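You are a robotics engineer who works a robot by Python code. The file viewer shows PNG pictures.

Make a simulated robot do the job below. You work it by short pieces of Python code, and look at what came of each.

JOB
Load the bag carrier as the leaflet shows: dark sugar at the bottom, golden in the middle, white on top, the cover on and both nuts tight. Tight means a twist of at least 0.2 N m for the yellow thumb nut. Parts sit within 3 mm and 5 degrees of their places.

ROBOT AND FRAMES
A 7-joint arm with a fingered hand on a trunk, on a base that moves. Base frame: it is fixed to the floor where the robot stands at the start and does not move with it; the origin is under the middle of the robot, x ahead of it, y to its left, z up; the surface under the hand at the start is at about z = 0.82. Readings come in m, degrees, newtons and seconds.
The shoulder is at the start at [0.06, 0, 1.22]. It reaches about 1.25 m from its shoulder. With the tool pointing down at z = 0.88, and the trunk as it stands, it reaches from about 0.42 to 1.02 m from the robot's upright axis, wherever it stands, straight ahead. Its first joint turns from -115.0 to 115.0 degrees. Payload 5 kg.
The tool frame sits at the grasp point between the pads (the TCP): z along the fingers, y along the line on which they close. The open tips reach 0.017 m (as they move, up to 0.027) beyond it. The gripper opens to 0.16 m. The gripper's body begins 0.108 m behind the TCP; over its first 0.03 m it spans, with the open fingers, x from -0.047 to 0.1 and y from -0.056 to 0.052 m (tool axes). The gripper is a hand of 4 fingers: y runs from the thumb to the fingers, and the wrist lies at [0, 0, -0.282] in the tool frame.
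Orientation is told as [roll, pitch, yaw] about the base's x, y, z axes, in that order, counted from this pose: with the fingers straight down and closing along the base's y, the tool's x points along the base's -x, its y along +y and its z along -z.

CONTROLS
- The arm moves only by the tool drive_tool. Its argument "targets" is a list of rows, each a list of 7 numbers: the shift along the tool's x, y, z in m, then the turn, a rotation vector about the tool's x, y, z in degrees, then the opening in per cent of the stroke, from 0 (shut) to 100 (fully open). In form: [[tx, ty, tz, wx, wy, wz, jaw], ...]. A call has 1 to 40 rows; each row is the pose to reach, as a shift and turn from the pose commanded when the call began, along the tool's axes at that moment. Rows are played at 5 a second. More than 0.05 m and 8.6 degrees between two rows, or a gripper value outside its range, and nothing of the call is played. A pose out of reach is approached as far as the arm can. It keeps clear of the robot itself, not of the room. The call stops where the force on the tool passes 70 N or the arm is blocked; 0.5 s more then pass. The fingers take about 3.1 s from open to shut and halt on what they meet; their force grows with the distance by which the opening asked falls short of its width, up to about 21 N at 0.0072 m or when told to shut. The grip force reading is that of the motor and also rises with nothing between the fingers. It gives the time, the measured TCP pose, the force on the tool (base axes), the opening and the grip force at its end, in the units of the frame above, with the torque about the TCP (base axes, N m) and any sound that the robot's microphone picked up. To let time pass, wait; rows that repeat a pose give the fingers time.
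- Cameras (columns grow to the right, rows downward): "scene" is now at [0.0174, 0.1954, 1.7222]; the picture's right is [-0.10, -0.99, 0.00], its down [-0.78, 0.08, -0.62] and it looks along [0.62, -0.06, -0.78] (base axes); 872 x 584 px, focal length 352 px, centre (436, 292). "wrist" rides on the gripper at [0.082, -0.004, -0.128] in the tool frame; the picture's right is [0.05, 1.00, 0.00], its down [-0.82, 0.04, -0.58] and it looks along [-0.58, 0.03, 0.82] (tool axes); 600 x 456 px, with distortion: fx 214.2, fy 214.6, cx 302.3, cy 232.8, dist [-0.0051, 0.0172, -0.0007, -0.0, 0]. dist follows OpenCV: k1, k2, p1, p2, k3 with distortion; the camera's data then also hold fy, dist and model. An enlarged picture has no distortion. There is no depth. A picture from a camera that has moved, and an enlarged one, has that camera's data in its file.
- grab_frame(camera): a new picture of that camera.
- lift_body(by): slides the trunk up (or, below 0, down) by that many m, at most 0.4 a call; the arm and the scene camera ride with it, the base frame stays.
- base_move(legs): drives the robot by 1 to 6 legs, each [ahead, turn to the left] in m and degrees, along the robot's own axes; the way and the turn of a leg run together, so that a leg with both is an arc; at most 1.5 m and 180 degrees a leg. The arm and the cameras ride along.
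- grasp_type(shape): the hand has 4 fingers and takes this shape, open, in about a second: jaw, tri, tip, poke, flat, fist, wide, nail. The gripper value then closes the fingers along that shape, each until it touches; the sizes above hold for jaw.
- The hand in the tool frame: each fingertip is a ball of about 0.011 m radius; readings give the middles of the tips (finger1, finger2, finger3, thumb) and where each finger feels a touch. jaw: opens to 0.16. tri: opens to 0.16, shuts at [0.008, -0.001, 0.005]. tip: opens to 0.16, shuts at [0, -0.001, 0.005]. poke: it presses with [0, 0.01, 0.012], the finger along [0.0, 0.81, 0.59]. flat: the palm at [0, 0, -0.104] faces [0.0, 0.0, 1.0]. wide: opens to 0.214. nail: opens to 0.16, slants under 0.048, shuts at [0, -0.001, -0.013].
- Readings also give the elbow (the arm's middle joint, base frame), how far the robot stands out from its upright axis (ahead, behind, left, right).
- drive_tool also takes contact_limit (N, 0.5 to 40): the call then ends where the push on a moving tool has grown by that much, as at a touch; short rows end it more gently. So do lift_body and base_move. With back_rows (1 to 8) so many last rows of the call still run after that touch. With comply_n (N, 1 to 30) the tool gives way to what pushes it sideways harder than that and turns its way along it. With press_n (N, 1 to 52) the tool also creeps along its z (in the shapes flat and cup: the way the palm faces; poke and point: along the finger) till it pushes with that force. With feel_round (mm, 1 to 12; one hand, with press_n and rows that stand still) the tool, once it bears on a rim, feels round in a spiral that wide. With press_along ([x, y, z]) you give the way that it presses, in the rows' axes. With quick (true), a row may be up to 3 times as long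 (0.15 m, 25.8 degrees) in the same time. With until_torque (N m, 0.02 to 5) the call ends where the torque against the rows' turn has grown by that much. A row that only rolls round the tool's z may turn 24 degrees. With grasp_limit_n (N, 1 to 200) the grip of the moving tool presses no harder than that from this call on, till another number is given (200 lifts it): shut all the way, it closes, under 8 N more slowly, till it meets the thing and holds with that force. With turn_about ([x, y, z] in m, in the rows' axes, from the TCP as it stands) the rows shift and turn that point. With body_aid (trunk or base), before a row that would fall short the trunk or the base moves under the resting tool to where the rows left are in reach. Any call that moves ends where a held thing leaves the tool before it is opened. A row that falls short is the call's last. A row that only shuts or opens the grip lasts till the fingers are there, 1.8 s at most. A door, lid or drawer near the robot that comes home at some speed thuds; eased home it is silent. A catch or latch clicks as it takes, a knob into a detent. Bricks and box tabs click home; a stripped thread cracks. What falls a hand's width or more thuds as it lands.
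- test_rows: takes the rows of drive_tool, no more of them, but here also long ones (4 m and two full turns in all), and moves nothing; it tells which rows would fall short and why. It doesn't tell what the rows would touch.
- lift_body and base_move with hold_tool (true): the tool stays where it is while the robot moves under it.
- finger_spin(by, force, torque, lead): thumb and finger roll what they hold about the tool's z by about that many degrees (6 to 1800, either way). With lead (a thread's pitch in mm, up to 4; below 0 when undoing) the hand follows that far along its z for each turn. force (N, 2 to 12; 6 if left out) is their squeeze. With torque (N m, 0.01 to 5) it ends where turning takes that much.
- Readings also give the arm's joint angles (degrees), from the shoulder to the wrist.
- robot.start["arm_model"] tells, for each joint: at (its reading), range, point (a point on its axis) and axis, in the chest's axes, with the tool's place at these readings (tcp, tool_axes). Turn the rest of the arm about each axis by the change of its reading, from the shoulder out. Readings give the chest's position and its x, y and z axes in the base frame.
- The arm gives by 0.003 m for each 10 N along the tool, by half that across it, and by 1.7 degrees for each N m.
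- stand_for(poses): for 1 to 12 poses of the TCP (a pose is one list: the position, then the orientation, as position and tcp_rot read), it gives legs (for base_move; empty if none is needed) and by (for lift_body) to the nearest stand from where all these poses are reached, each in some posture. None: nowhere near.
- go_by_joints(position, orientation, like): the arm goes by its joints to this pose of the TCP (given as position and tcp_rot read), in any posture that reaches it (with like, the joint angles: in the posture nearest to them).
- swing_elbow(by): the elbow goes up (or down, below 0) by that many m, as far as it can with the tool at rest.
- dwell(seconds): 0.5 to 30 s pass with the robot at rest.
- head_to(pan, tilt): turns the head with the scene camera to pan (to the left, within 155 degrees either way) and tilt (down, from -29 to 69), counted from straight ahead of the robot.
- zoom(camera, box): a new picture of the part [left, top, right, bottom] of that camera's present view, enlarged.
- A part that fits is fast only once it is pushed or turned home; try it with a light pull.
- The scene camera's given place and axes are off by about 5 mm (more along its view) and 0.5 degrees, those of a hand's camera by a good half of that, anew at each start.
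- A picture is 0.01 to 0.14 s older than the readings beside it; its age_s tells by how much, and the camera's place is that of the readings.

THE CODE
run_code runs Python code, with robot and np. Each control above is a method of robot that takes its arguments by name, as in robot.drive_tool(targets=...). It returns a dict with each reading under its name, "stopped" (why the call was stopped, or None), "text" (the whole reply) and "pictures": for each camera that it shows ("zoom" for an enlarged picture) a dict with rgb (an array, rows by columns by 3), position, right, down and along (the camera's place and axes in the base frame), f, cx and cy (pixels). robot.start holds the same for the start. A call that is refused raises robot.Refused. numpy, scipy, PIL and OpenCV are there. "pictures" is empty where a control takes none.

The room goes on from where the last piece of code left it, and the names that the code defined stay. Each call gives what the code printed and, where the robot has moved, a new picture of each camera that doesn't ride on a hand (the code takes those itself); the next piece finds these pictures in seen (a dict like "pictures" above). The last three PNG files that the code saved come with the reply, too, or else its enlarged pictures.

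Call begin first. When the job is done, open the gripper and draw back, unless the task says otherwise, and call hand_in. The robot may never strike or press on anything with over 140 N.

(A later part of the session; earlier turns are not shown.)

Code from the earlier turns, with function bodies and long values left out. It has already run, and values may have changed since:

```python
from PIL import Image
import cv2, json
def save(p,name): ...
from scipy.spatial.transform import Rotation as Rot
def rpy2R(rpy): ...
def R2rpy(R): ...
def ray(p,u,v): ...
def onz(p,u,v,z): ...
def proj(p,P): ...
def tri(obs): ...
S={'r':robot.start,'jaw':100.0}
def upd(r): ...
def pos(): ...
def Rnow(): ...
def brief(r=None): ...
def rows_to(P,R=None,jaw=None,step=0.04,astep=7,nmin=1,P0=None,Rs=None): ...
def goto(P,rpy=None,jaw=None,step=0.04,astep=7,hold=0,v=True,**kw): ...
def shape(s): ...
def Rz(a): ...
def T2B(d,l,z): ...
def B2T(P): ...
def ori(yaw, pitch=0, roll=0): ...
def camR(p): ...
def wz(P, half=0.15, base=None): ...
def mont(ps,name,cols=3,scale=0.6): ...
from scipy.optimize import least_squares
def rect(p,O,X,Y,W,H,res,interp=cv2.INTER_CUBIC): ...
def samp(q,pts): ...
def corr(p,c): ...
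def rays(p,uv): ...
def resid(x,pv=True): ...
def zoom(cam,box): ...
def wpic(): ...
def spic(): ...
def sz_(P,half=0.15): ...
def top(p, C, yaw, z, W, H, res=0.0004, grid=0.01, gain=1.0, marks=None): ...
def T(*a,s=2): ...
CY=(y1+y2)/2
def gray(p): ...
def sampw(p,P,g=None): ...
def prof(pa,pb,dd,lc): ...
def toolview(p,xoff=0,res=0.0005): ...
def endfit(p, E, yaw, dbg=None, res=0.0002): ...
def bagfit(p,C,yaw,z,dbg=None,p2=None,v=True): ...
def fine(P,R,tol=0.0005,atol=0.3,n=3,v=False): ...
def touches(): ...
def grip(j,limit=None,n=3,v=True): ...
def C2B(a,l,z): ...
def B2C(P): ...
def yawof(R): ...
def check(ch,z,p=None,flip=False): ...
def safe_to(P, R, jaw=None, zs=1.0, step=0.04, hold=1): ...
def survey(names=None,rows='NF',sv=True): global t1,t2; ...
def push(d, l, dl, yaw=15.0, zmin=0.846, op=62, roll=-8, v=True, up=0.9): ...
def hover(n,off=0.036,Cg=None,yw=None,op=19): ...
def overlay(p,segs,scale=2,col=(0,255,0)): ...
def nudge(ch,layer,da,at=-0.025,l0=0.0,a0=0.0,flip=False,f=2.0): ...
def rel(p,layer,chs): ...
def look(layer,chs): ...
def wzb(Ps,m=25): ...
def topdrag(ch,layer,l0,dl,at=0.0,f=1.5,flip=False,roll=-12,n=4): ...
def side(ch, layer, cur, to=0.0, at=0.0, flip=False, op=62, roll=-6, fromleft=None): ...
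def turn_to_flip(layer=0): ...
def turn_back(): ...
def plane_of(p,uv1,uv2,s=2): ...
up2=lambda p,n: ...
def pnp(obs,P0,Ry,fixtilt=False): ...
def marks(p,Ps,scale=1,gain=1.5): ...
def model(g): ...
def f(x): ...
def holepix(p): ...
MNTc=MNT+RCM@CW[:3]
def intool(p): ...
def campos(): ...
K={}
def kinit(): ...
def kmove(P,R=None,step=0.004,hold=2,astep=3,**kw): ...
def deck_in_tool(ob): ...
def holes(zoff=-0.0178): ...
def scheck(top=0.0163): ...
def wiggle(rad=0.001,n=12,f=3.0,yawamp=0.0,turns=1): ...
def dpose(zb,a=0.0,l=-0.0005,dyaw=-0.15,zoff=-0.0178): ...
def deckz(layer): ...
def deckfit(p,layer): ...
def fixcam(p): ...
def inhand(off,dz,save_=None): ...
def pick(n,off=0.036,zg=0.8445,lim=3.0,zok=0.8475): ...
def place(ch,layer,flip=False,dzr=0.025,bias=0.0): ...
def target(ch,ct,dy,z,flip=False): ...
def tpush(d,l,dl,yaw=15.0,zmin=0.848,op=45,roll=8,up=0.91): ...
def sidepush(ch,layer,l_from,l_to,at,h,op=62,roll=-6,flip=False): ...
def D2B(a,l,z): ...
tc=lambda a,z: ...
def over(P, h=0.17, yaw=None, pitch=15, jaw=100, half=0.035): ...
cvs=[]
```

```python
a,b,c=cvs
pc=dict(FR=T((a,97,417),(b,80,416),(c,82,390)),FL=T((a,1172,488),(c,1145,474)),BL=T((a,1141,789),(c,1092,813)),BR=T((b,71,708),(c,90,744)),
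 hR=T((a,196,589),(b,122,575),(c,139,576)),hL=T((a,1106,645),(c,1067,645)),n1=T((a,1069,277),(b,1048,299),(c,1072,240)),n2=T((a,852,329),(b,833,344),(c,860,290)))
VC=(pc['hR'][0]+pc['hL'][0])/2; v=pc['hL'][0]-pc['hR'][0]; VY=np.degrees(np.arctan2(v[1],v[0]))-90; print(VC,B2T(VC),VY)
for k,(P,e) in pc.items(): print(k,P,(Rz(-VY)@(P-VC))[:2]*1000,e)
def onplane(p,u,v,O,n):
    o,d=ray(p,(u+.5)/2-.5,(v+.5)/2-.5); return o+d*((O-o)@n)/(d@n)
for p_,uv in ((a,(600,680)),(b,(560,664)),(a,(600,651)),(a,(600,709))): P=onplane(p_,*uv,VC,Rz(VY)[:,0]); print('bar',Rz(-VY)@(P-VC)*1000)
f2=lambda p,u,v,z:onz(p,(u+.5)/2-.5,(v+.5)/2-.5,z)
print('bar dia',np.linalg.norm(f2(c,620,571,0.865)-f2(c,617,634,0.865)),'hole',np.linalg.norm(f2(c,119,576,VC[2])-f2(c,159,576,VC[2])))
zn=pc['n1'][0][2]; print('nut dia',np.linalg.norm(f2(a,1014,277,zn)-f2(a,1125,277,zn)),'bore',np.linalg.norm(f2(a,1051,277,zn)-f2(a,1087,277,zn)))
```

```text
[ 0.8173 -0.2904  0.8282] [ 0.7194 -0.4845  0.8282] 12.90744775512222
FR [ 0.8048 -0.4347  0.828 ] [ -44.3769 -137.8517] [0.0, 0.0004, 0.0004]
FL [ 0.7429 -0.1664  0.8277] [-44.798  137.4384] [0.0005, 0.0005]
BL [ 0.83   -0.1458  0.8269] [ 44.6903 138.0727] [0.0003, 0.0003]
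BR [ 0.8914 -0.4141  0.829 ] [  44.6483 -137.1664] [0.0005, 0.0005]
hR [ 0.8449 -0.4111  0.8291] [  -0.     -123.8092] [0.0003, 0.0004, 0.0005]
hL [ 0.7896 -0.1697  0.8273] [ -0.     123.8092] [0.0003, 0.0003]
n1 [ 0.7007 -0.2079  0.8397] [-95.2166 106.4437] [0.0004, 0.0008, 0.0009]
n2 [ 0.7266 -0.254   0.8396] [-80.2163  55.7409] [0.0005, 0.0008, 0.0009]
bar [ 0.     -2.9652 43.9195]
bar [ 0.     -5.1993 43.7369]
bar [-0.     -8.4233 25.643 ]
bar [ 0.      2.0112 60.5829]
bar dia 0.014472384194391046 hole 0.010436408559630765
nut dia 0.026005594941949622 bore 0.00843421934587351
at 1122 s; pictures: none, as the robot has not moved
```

```python
VY=12.8; Rg=ori(VY-90); G=VC+Rz(VY)@np.array([0,0.006,0])
goto(T2B(0.72,-0.48,1.0),ori(14.4,0),v=False)
goto([G[0],G[1],0.95],Rg,jaw=22,hold=6,v=False)
while S['r']['grip_width']>0.04: goto(pos(),hold=2,v=False)
kinit(); kmove([G[0],G[1],0.91],Rg,step=0.01)
r=kmove([G[0],G[1],0.8765],Rg,step=0.004,contact_limit=3); brief(r)
save(wpic(),'a.png')
if not r['stopped']:
    grip(0,6,n=4); grip(0,15,n=3)
    kmove(K['P']+[0,0,0.015],step=0.003,hold=3); r=upd(robot.dwell(seconds=1.0)); brief(r)
    save(wpic(),'b.png')
```

```text
t 1131.4 pos [0.8161, -0.2851, 0.8765] rot [0.2, -0.2, -77.6] F [-0.2, 0.0, -0.3] T [0.01, 0.0, 0.0] w 0.0359 ff 0.1 stop None
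    {'mean force': [-0.24, -0.17, 0.24], "joints allow a turn about the tool's z of": [250.0, -170.0]}
t 1133.6 pos [0.816, -0.2851, 0.8764] rot [0.2, -0.2, -77.6] F [-0.1, 0.5, -0.7] T [-0.02, -0.02, 0.02] w 0.0112 ff 6.1 stop None
    {'mean force': [-0.05, 0.03, 0.0], 'touch': [[0.0301, 0.0055, 0.0038], [0.0, 0.0051, 0.0053], [-0.0301, 0.0056, 0.004], [0.0, -0.0086, 0.0033]], "joints allow a turn about the tool's z of": [250.0, -170.0]}
    tips [[0.0303, 0.0144, 0.0064], [0.0003, 0.0137, 0.0055], [-0.0303, 0.0147, 0.0061], [-0.0009, -0.0207, 0.0037]]
t 1135.3 pos [0.8164, -0.283, 0.8768] rot [0.2, -0.2, -77.5] F [1.1, -0.7, 0.7] T [0.0, 0.01, -0.02] w 0.0113 ff 15.2 stop None
    {'mean force': [-0.06, -0.05, 0.1], 'touch': [[0.03, 0.0045, 0.004], [0.0002, 0.0051, 0.004], [-0.0301, 0.0046, 0.0038], [0.0, -0.0088, 0.003]], "joints allow a turn about the tool's z of": [250.0, -170.0]}
    tips [[0.0303, 0.0131, 0.0066], [-0.0002, 0.0132, 0.0064], [-0.0303, 0.0147, 0.0061], [0.0006, -0.0189, 0.0041]]
t 1138.2 pos [0.8172, -0.2829, 0.893] rot [0.2, -0.2, -77.6] F [-0.1, 0.2, -1.3] T [0.04, 0.02, -0.01] w 0.0113 ff 14.6 stop None
    {'mean force': [-0.17, -0.06, -1.73], 'touch': [[0.0301, 0.0044, 0.004], [0.0004, 0.0054, 0.004], [-0.0297, 0.0047, 0.0044], [0.0001, -0.0088, 0.002]]}
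at 1138 s; pictures: scene, a.png, b.png
```

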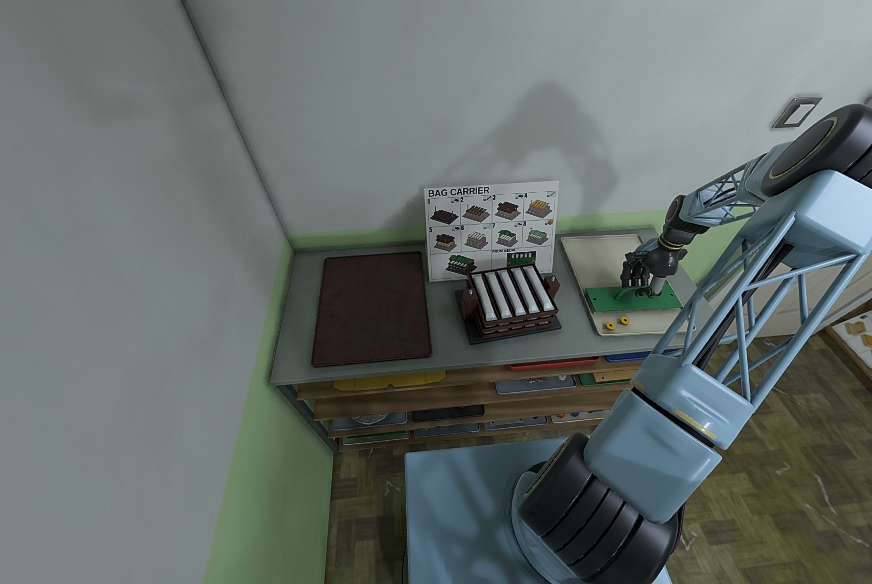

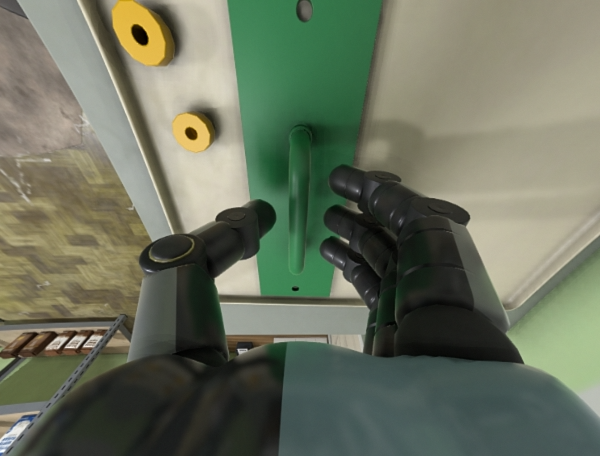

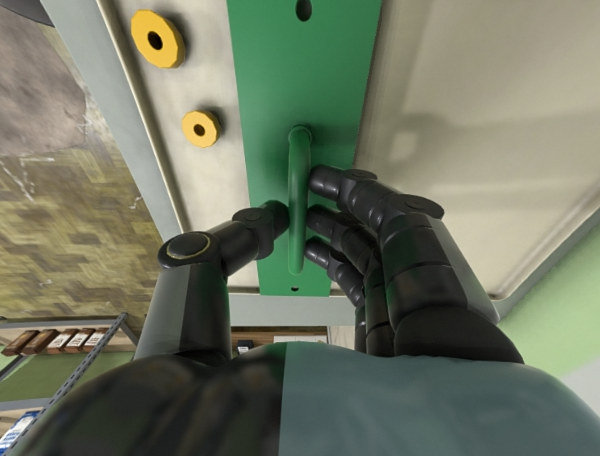

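```python
goto(pos()+[0,0,0.03],step=0.008,v=False); goto([*pos()[:2],1.04],step=0.015,v=False)
goto(C2B(0,0.006,1.04),ori(CY-90),step=0.02,hold=3)
za=zoom('wrist',[210,0,400,144]); zc=zoom('wrist',[245,240,345,316])
u2=lambda p,n: Image.fromarray(cv2.resize(p['rgb'],None,fx=2,fy=2,interpolation=cv2.INTER_CUBIC)).save(n)
u2(za,'a.png');u2(zc,'b.png')
```

```text
t 1146.4 pos [0.7137, 0.1077, 1.0412] rot [0.0, -0.1, -68.7] F [0.1, 0.3, -1.4] T [0.01, -0.02, -0.03] w 0.0104 ff 15.1 stop None
    {'mean force': [-0.45, 0.29, -1.7], 'touch': [[0.0305, 0.0042, 0.004], [-0.0004, 0.0049, 0.0037], [-0.0301, 0.0043, 0.0046], [0.0002, -0.0085, 0.0028]], "joints allow a turn about the tool's z of": [240.0, -210.0]}
at 1146 s; pictures: scene, a.png, b.png
```

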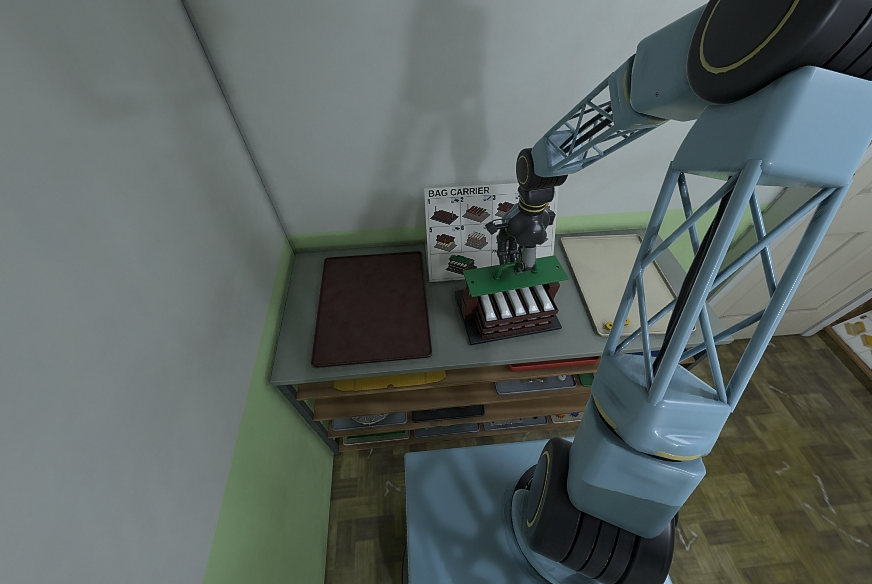

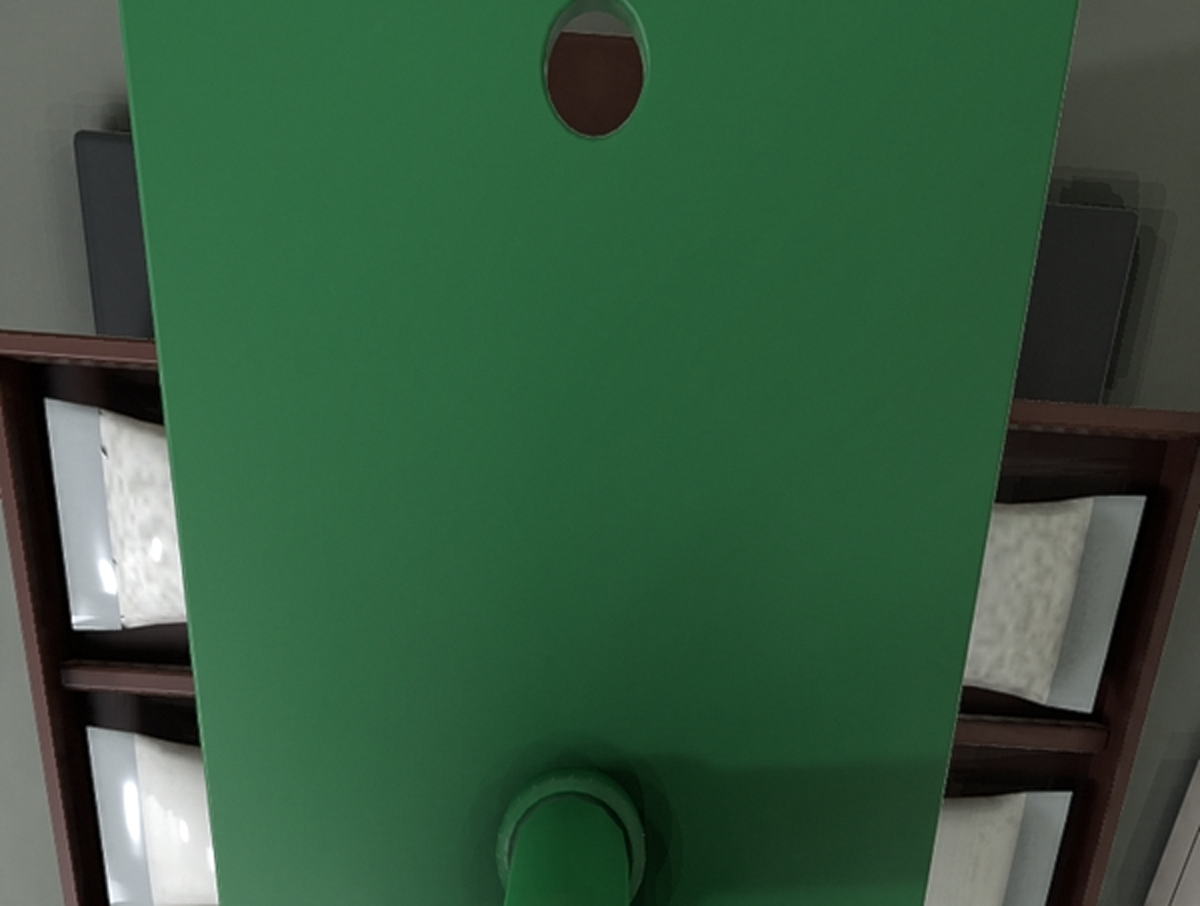

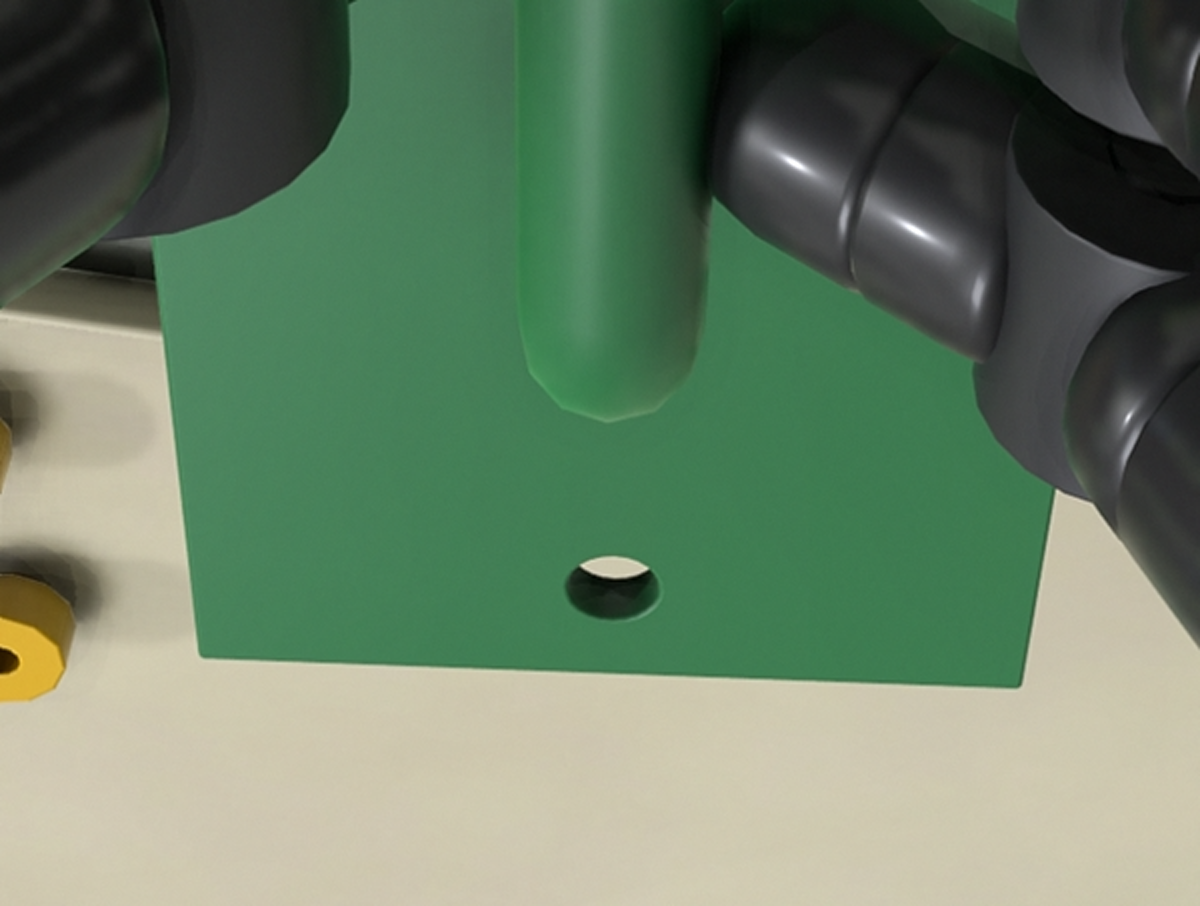

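```python
R00=ori(-90).T
def px(uv): return (np.array(uv,float)+.5)/2-.5
def f(x):
    R=Rot.from_rotvec(x[3:6]).as_matrix()@R00; W=lambda M:x[:3]+R@(np.array(M)/1000); out=[]; hw=44.7+x[6]*1000
    A,Cc=intool(za),intool(zc)
    for p,M,uv in ((A,(0,118.1,0),(594,139)),(Cc,(-hw,-137.6-x[7]*1000,0),(200,656)),(Cc,(hw,-137.6-x[7]*1000,0),(1022,688)),(Cc,(0,-123.2,0),(613,588))):
        out+=list(proj(p,W(M))[0]-px(uv))
    for sg,uvs in ((-1,[(120,0),(218,900)]),(1,[(1080,0),(925,900)])):
        q=proj(A,np.array([W((sg*hw,130,0)),W((sg*hw,40,0))])); n=np.array([q[1,1]-q[0,1],q[0,0]-q[1,0]]); n/=np.linalg.norm(n)
        out+=[(px(uv)-q[0])@n for uv in uvs]
    out+=[x[6]/0.0004,x[7]/0.0006,(x[3]-0)/0.02]
    return np.array(out)
s=least_squares(f,np.r_[-0.006,0,0.048,0,0,0,0,0],x_scale=0.001); print(np.round(s.fun,1),s.x[:3]*1000,np.degrees(s.x[3:6]),s.x[6:]*1000)
DT=(s.x[:3],Rot.from_rotvec(s.x[3:6]).as_matrix()@R00)
kinit(); A0,L0=-0.0002,-0.0008
print(holes(-0.004))
kmove(*dpose(0.972,A0,L0,-0.1,-0.004),step=0.008)
for z in (0.964,0.959,0.955): kmove(*dpose(z,A0,L0,-0.1,-0.004))
print(holes(-0.004),S['r']['tcp_rot'])
u2(zoom('wrist',[255,0,355,76]),'c.png'); scheck(0.0)
```

```text
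[-0.2  0.  -0.3  0.4 -0.2  0.1  0.2 -0.5  0.3 -0.8 -0.1 -0.2 -0.2 -0.9
 -1. ] [-7.1704 -0.928  46.7674] [-1.1142 -0.226  -0.7066] [-0.0928 -0.5334]
[[  -3.8346  123.5432  990.6372]
 [   0.8745 -122.8083  990.9784]]
[[  -0.3681  122.9246  955.7804]
 [  -1.4588 -123.486   954.2156]] [-1.0, 0.7, -69.9]
at 1150 s; pictures: scene, c.png, a.png, b.png
```

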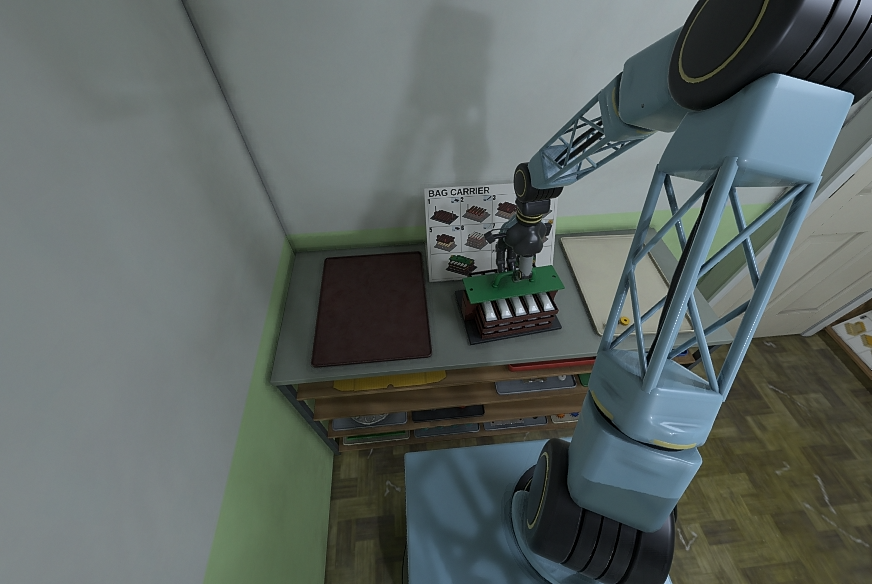

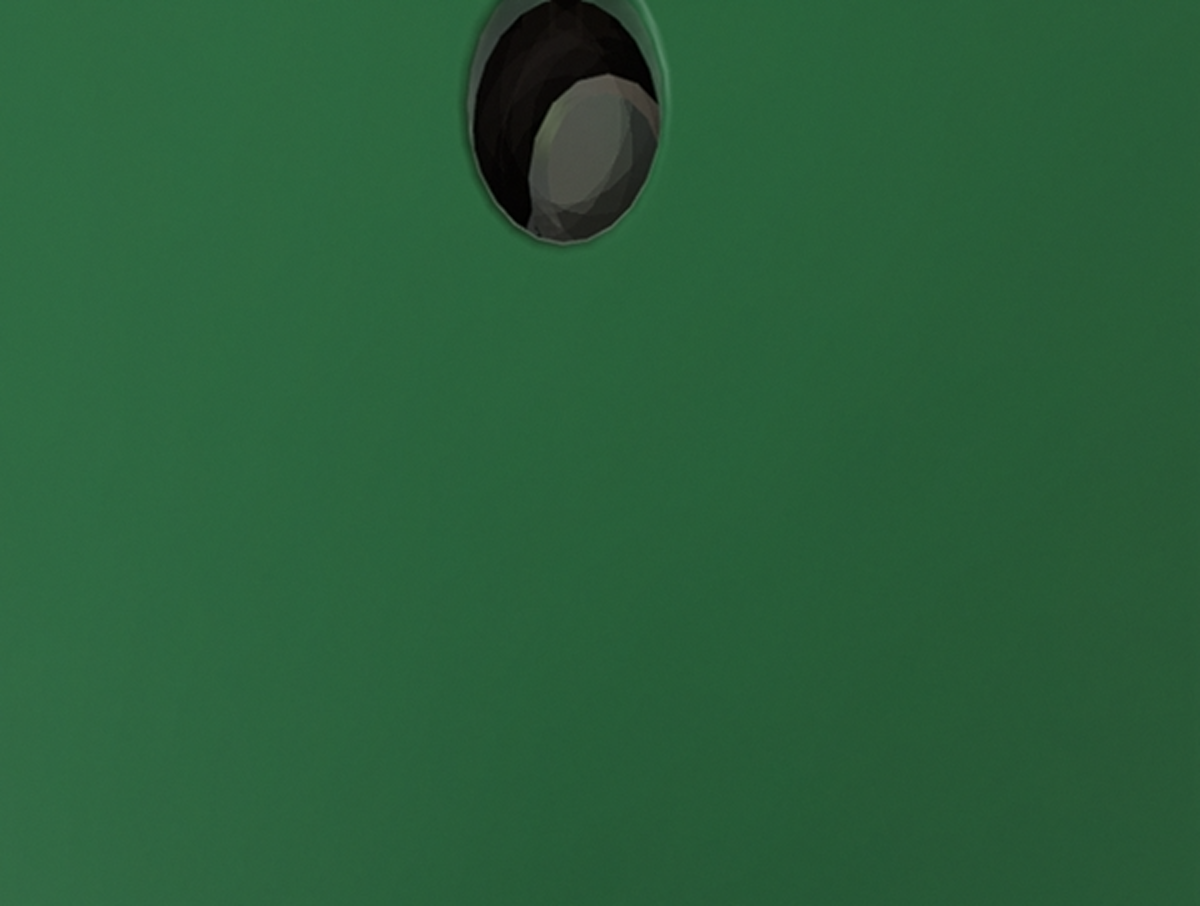

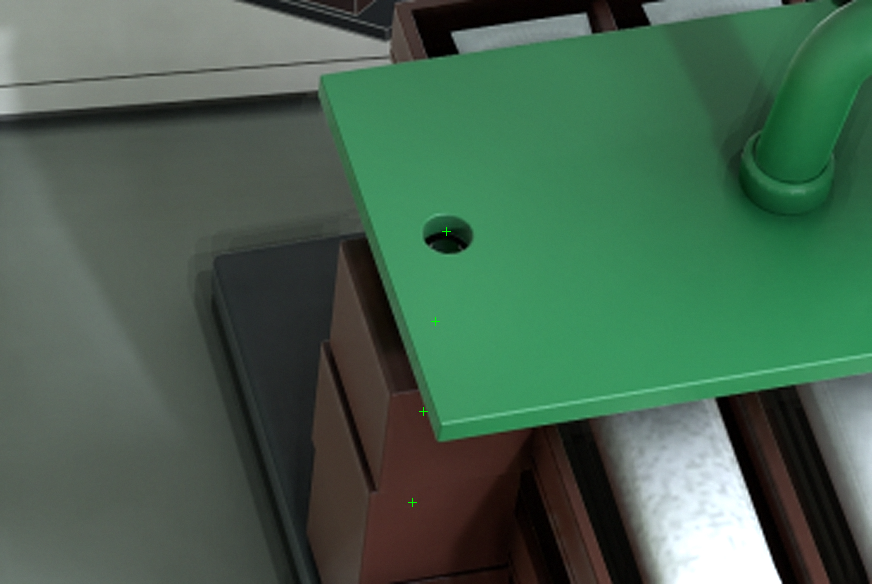

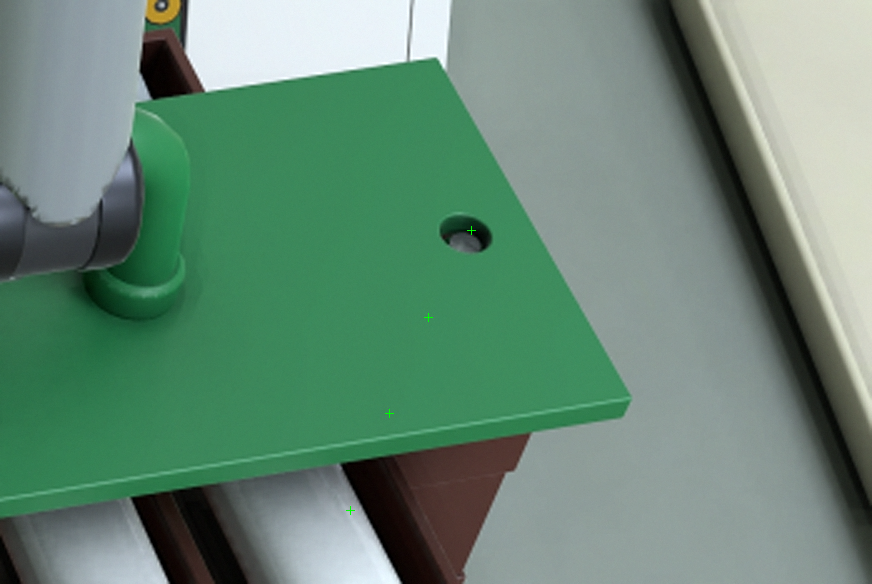

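```python
Rn=Rz(0.1)@K['R']
kmove(K['P']+Rz(CY)@np.array([0.0019,0,0]),Rn,hold=3); print(holes(-0.004))
u2(zoom('wrist',[255,0,355,76]),'c.png')
r=kmove(K['P']+[0,0,-0.022],step=0.002,hold=0,contact_limit=2.5); print(r['stopped']); print(holes(-0.004))
r=upd(robot.dwell(seconds=1.0)); print(r['mean force'],r['wrist_torque']); scheck(0.0)
```

```text
[[   1.4546  122.5759  955.9491]
 [   0.598  -123.8213  954.0552]]
stopped in row 8: the force on the tool changed by as much as was asked; the commanded pose now lies on the row's line, as far along as the tool got
[[   2.6991  123.7381  944.1733]
 [   1.5522 -122.6479  942.9901]]
[-0.81, -0.17, -1.71] [-0.06, 0.03, 0.03]
at 1154 s; pictures: scene, c.png, a.png, b.png
```

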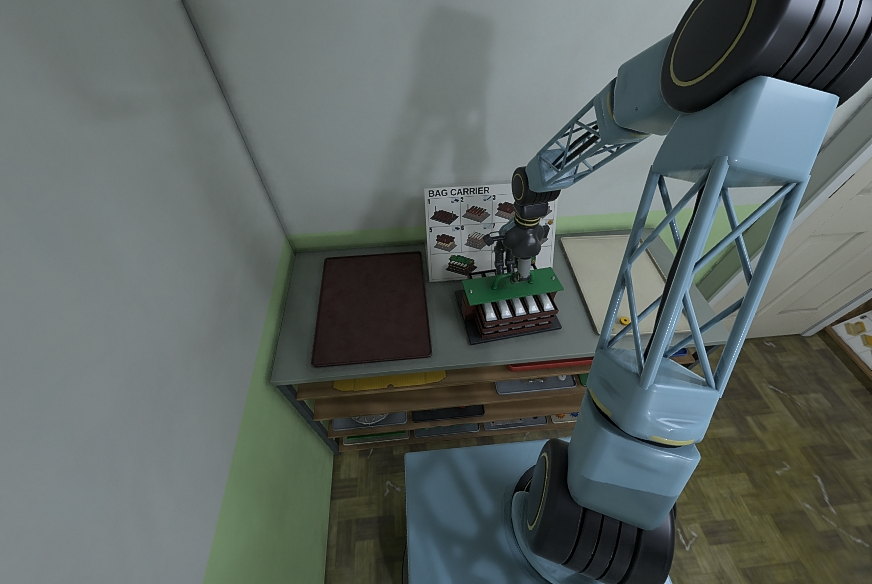

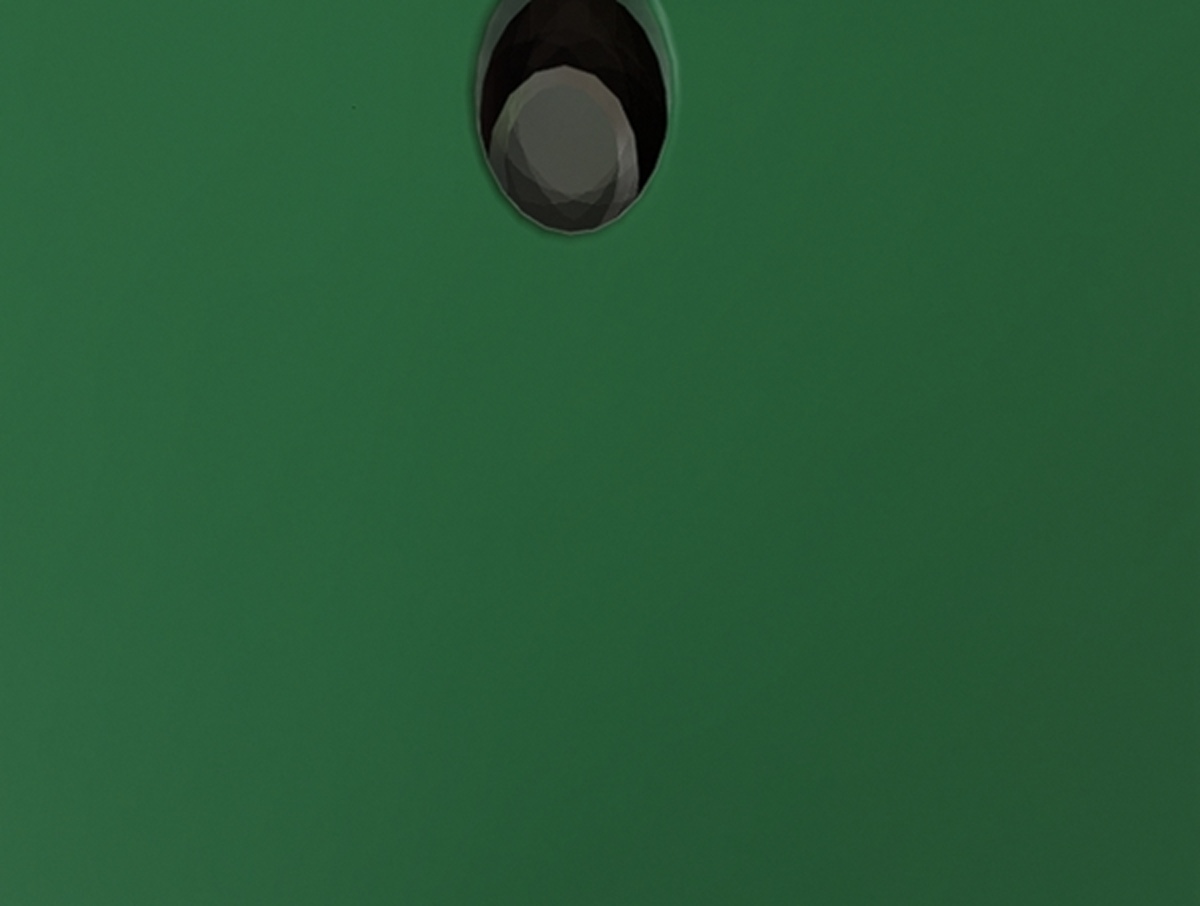

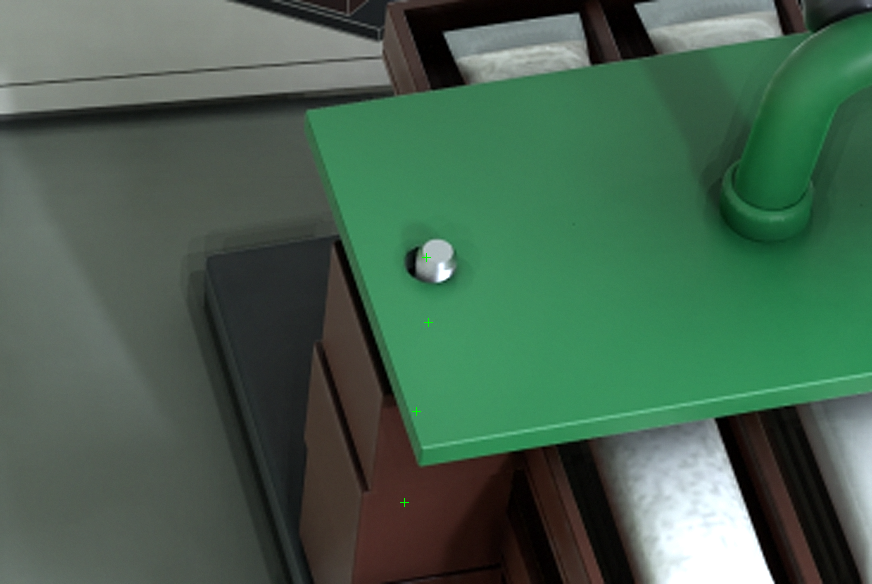

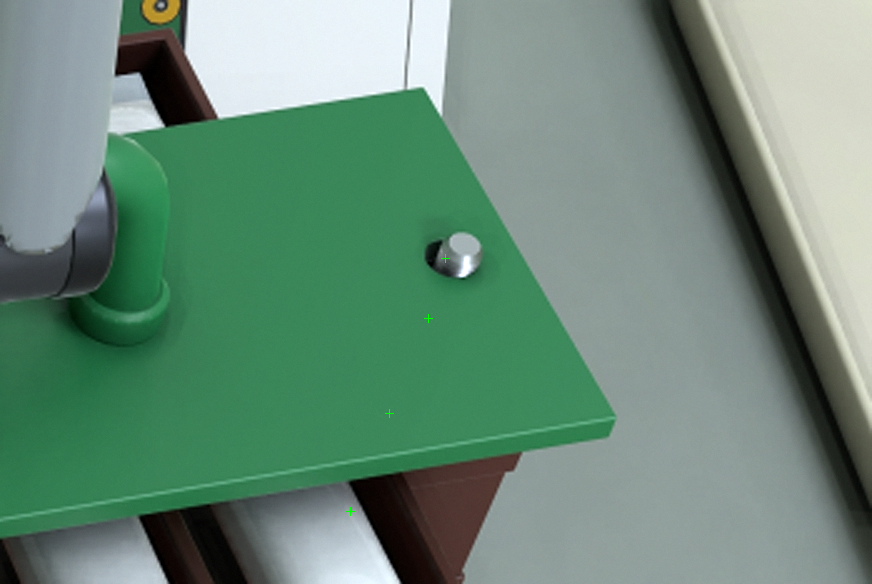

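```python
kmove(K['P']+Rz(CY)@np.array([-0.0009,-0.0009,0.0008]),hold=3); u2(zoom('wrist',[255,0,355,76]),'c.png')
r=kmove(K['P']+[0,0,-0.011],step=0.0015,hold=0,contact_limit=3); print(r['stopped']); print(holes(-0.004))
r=upd(robot.dwell(seconds=1.0)); print(r['mean force'],r['wrist_torque']); scheck(0.0)
```

```text
stopped in row 5: the force on the tool changed by as much as was asked; the commanded pose now lies on the row's line, as far along as the tool got
[[   1.754   122.0611  942.24  ]
 [   1.4855 -124.3566  940.4759]]
[-0.5, -0.26, -1.49] [0.02, 0.04, -0.02]
at 1157 s; pictures: scene, c.png, a.png, b.png
```

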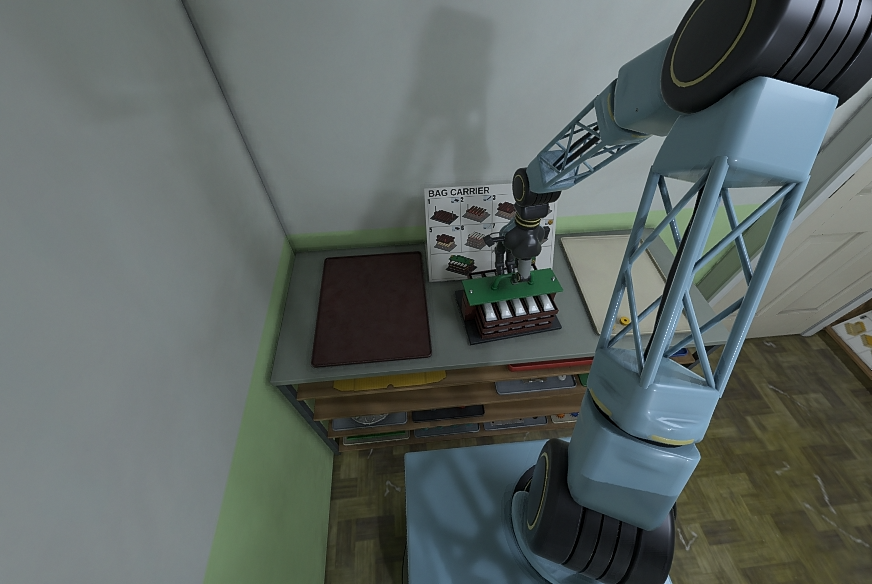

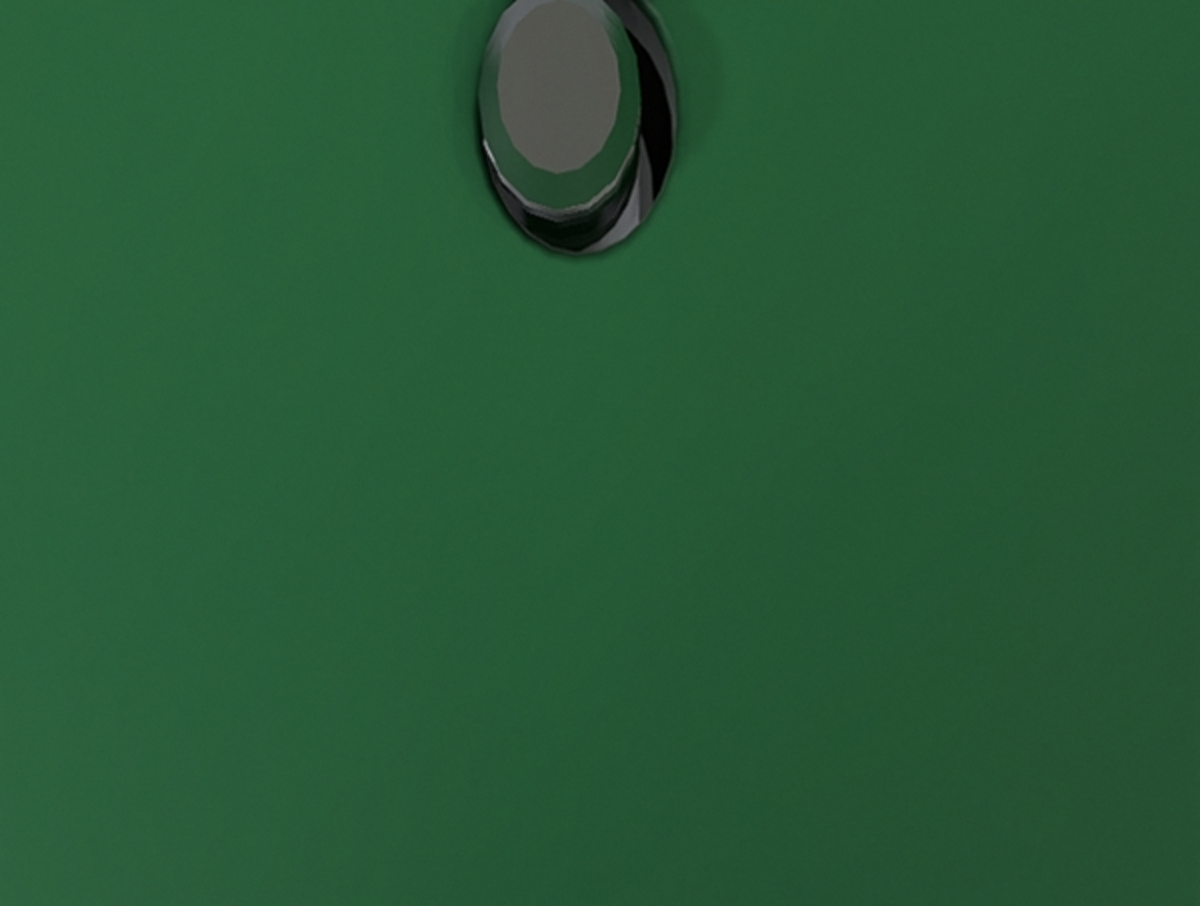

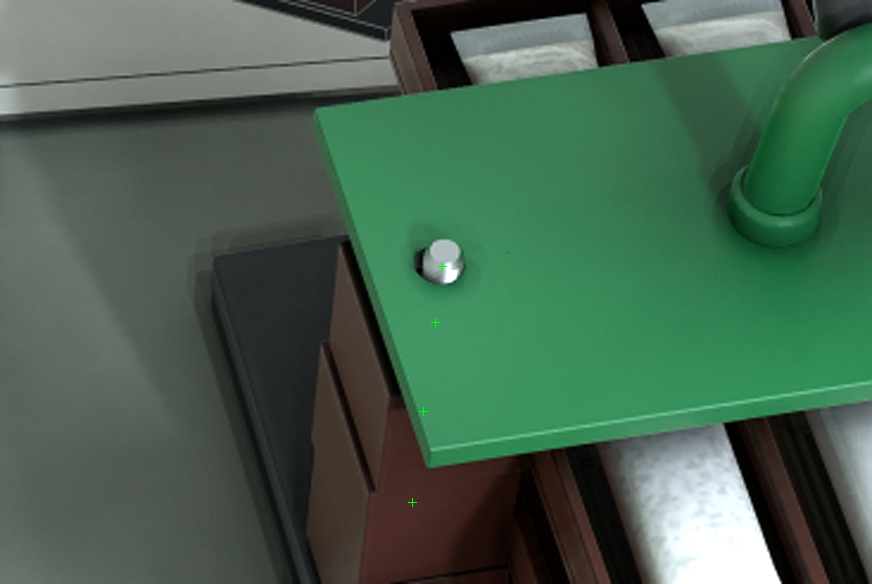

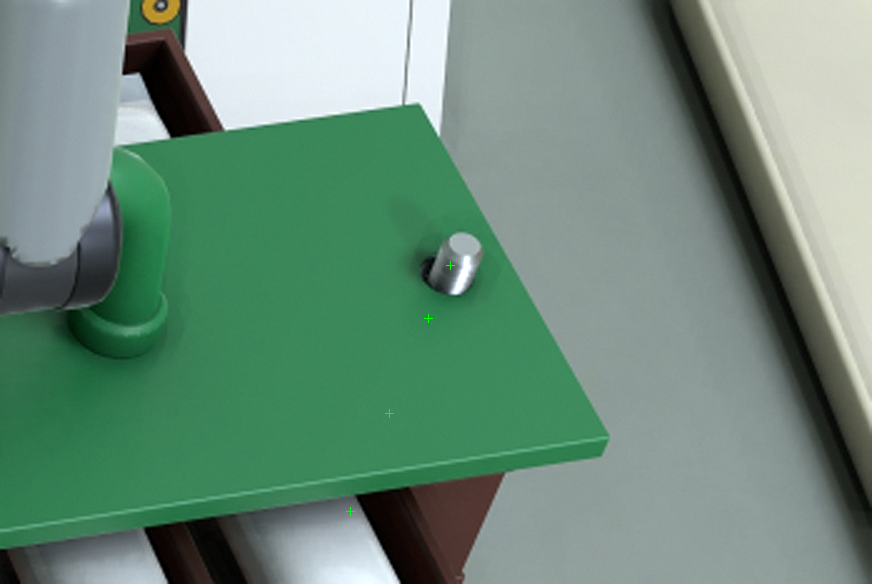

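```python
kmove(K['P']+Rz(CY)@np.array([-0.0008,-0.0002,0.0]),Rz(0.2)@K['R'],hold=4); u2(zoom('wrist',[255,0,355,76]),'c.png'); print(S['r']['mean force'],S['r']['wrist_torque'])
r=kmove(K['P']+[0,0,-0.006],step=0.0015,hold=0,contact_limit=3); print(r['stopped']); print(holes(-0.004))
r=upd(robot.dwell(seconds=1.0)); print(r['mean force'],r['wrist_torque']); scheck(0.0)
```

```text
[-0.32, 0.1, -1.27] [-0.01, 0.01, 0.0]
stopped in row 4: the force on the tool changed by as much as was asked; the commanded pose now lies on the row's line, as far along as the tool got
[[   0.4022  122.5064  938.2823]
 [   1.7788 -123.8913  936.5525]]
[-0.02, 0.21, -1.35] [-0.02, -0.03, 0.0]
at 1161 s; pictures: scene, c.png, a.png, b.png
```

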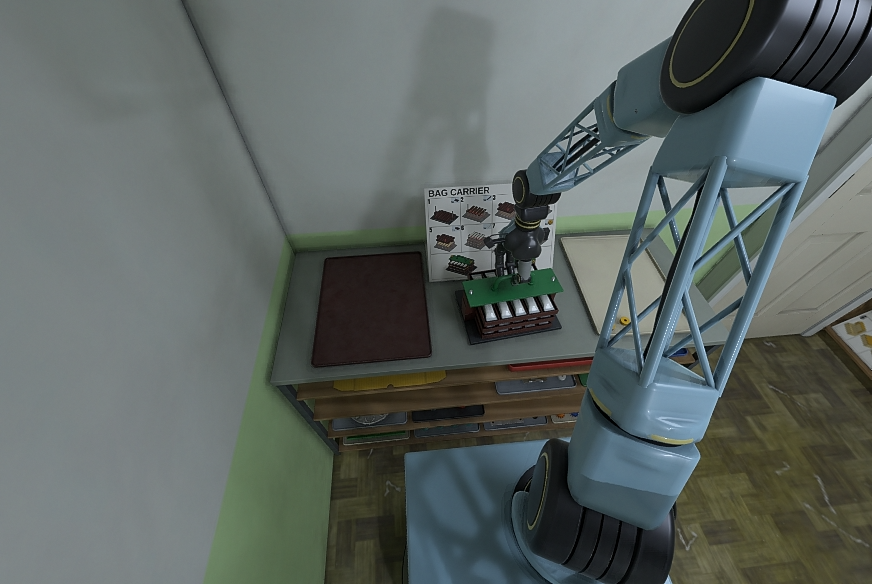

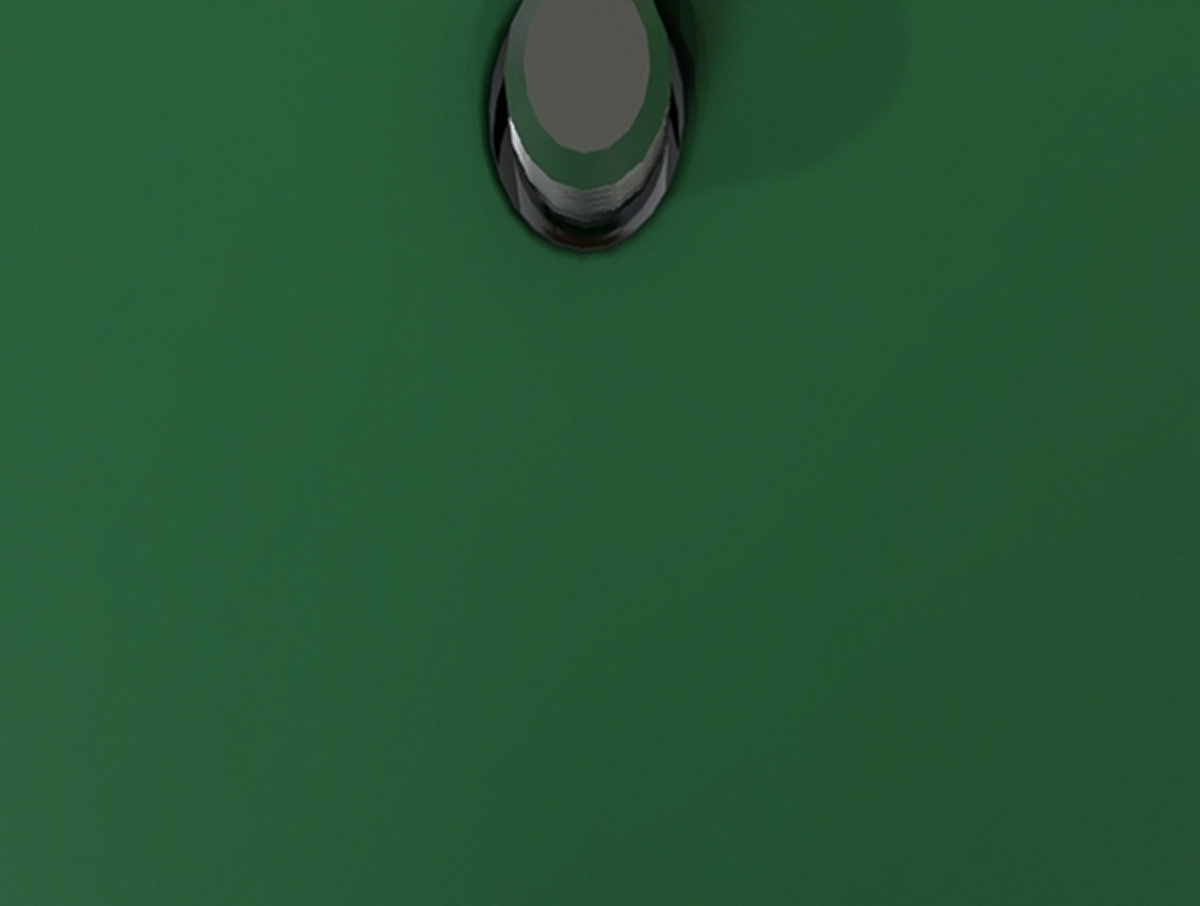

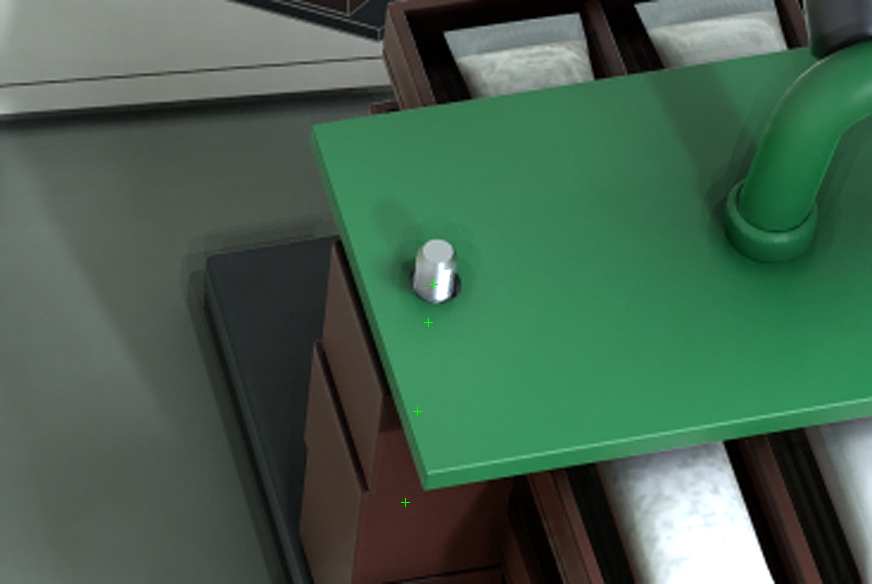

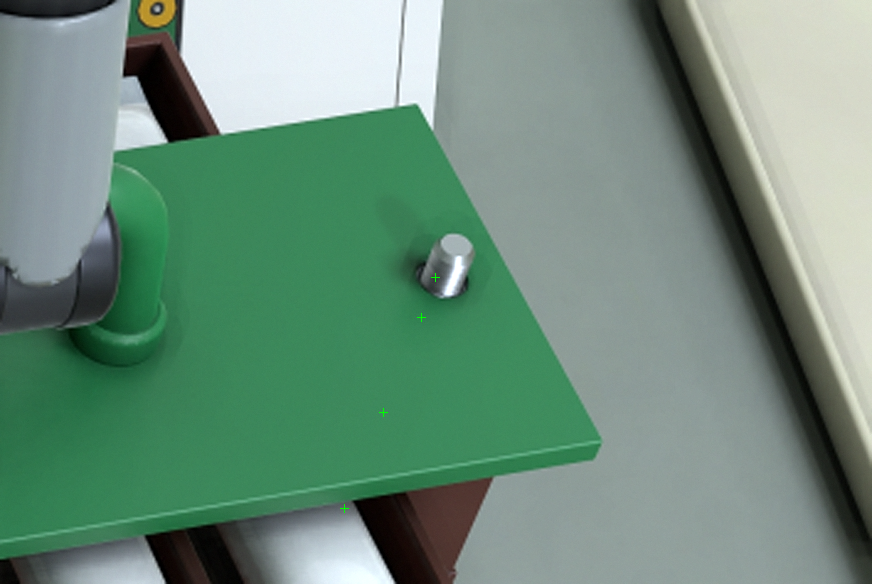

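```python
r=kmove(K['P']+[0,0,-0.001],step=0.001,hold=4); print(r['mean force'],r['wrist_torque'])
grip(25,n=4)
goto(pos()+[0,0,0.03],step=0.006,contact_limit=4,v=False); goto([*pos()[:2],1.08],step=0.025,v=False)
# look straight down both rods in the hand orientation that will carry the nuts
NY=CY-90
rods={}
for s in (1,-1):
    Pt=C2B(0,s*0.123,0.951); R=ori(NY); Pc=Pt+[0,0,0.24]-R@MNTc+Rz(CY)@np.array([0,0.03,0])
    goto(Pc,R,jaw=60,hold=3,v=False); kinit(); kmove(Pc,R); kmove(Pc+[0,0,0.001],R)
    rods[s]=fixcam(wz(Pt,0.03))
mont([top(rods[s],C2B(0,s*0.123,0),CY,0.951,0.04,0.04,res=0.0001,grid=0.005,gain=1.2) for s in (1,-1)],'a.png',cols=2,scale=1)
save(sz_(C2B(0,0,0.90),0.2),'b.png'); print(pos())
```

```text
[-0.72, -0.34, 2.31] [0.0, -0.03, -0.04]
t 1164.7 pos [0.7173, 0.1079, 0.9883] rot [-1.1, 0.7, -69.5] F [-0.4, -0.6, 0.0] T [0.01, 0.0, 0.01] w 0.0411 ff 0.0 stop None
    {'mean force': [-0.05, 0.02, 0.41], "joints allow a turn about the tool's z of": [240.0, -210.0]}
    tips [[0.0297, 0.0307, 0.0062], [0.0002, 0.031, 0.0051], [-0.0301, 0.0309, 0.0064], [-0.0002, -0.033, 0.0037]]
[ 0.7808 -0.0627  1.0589]
at 1174 s; pictures: scene, a.png, b.png
```

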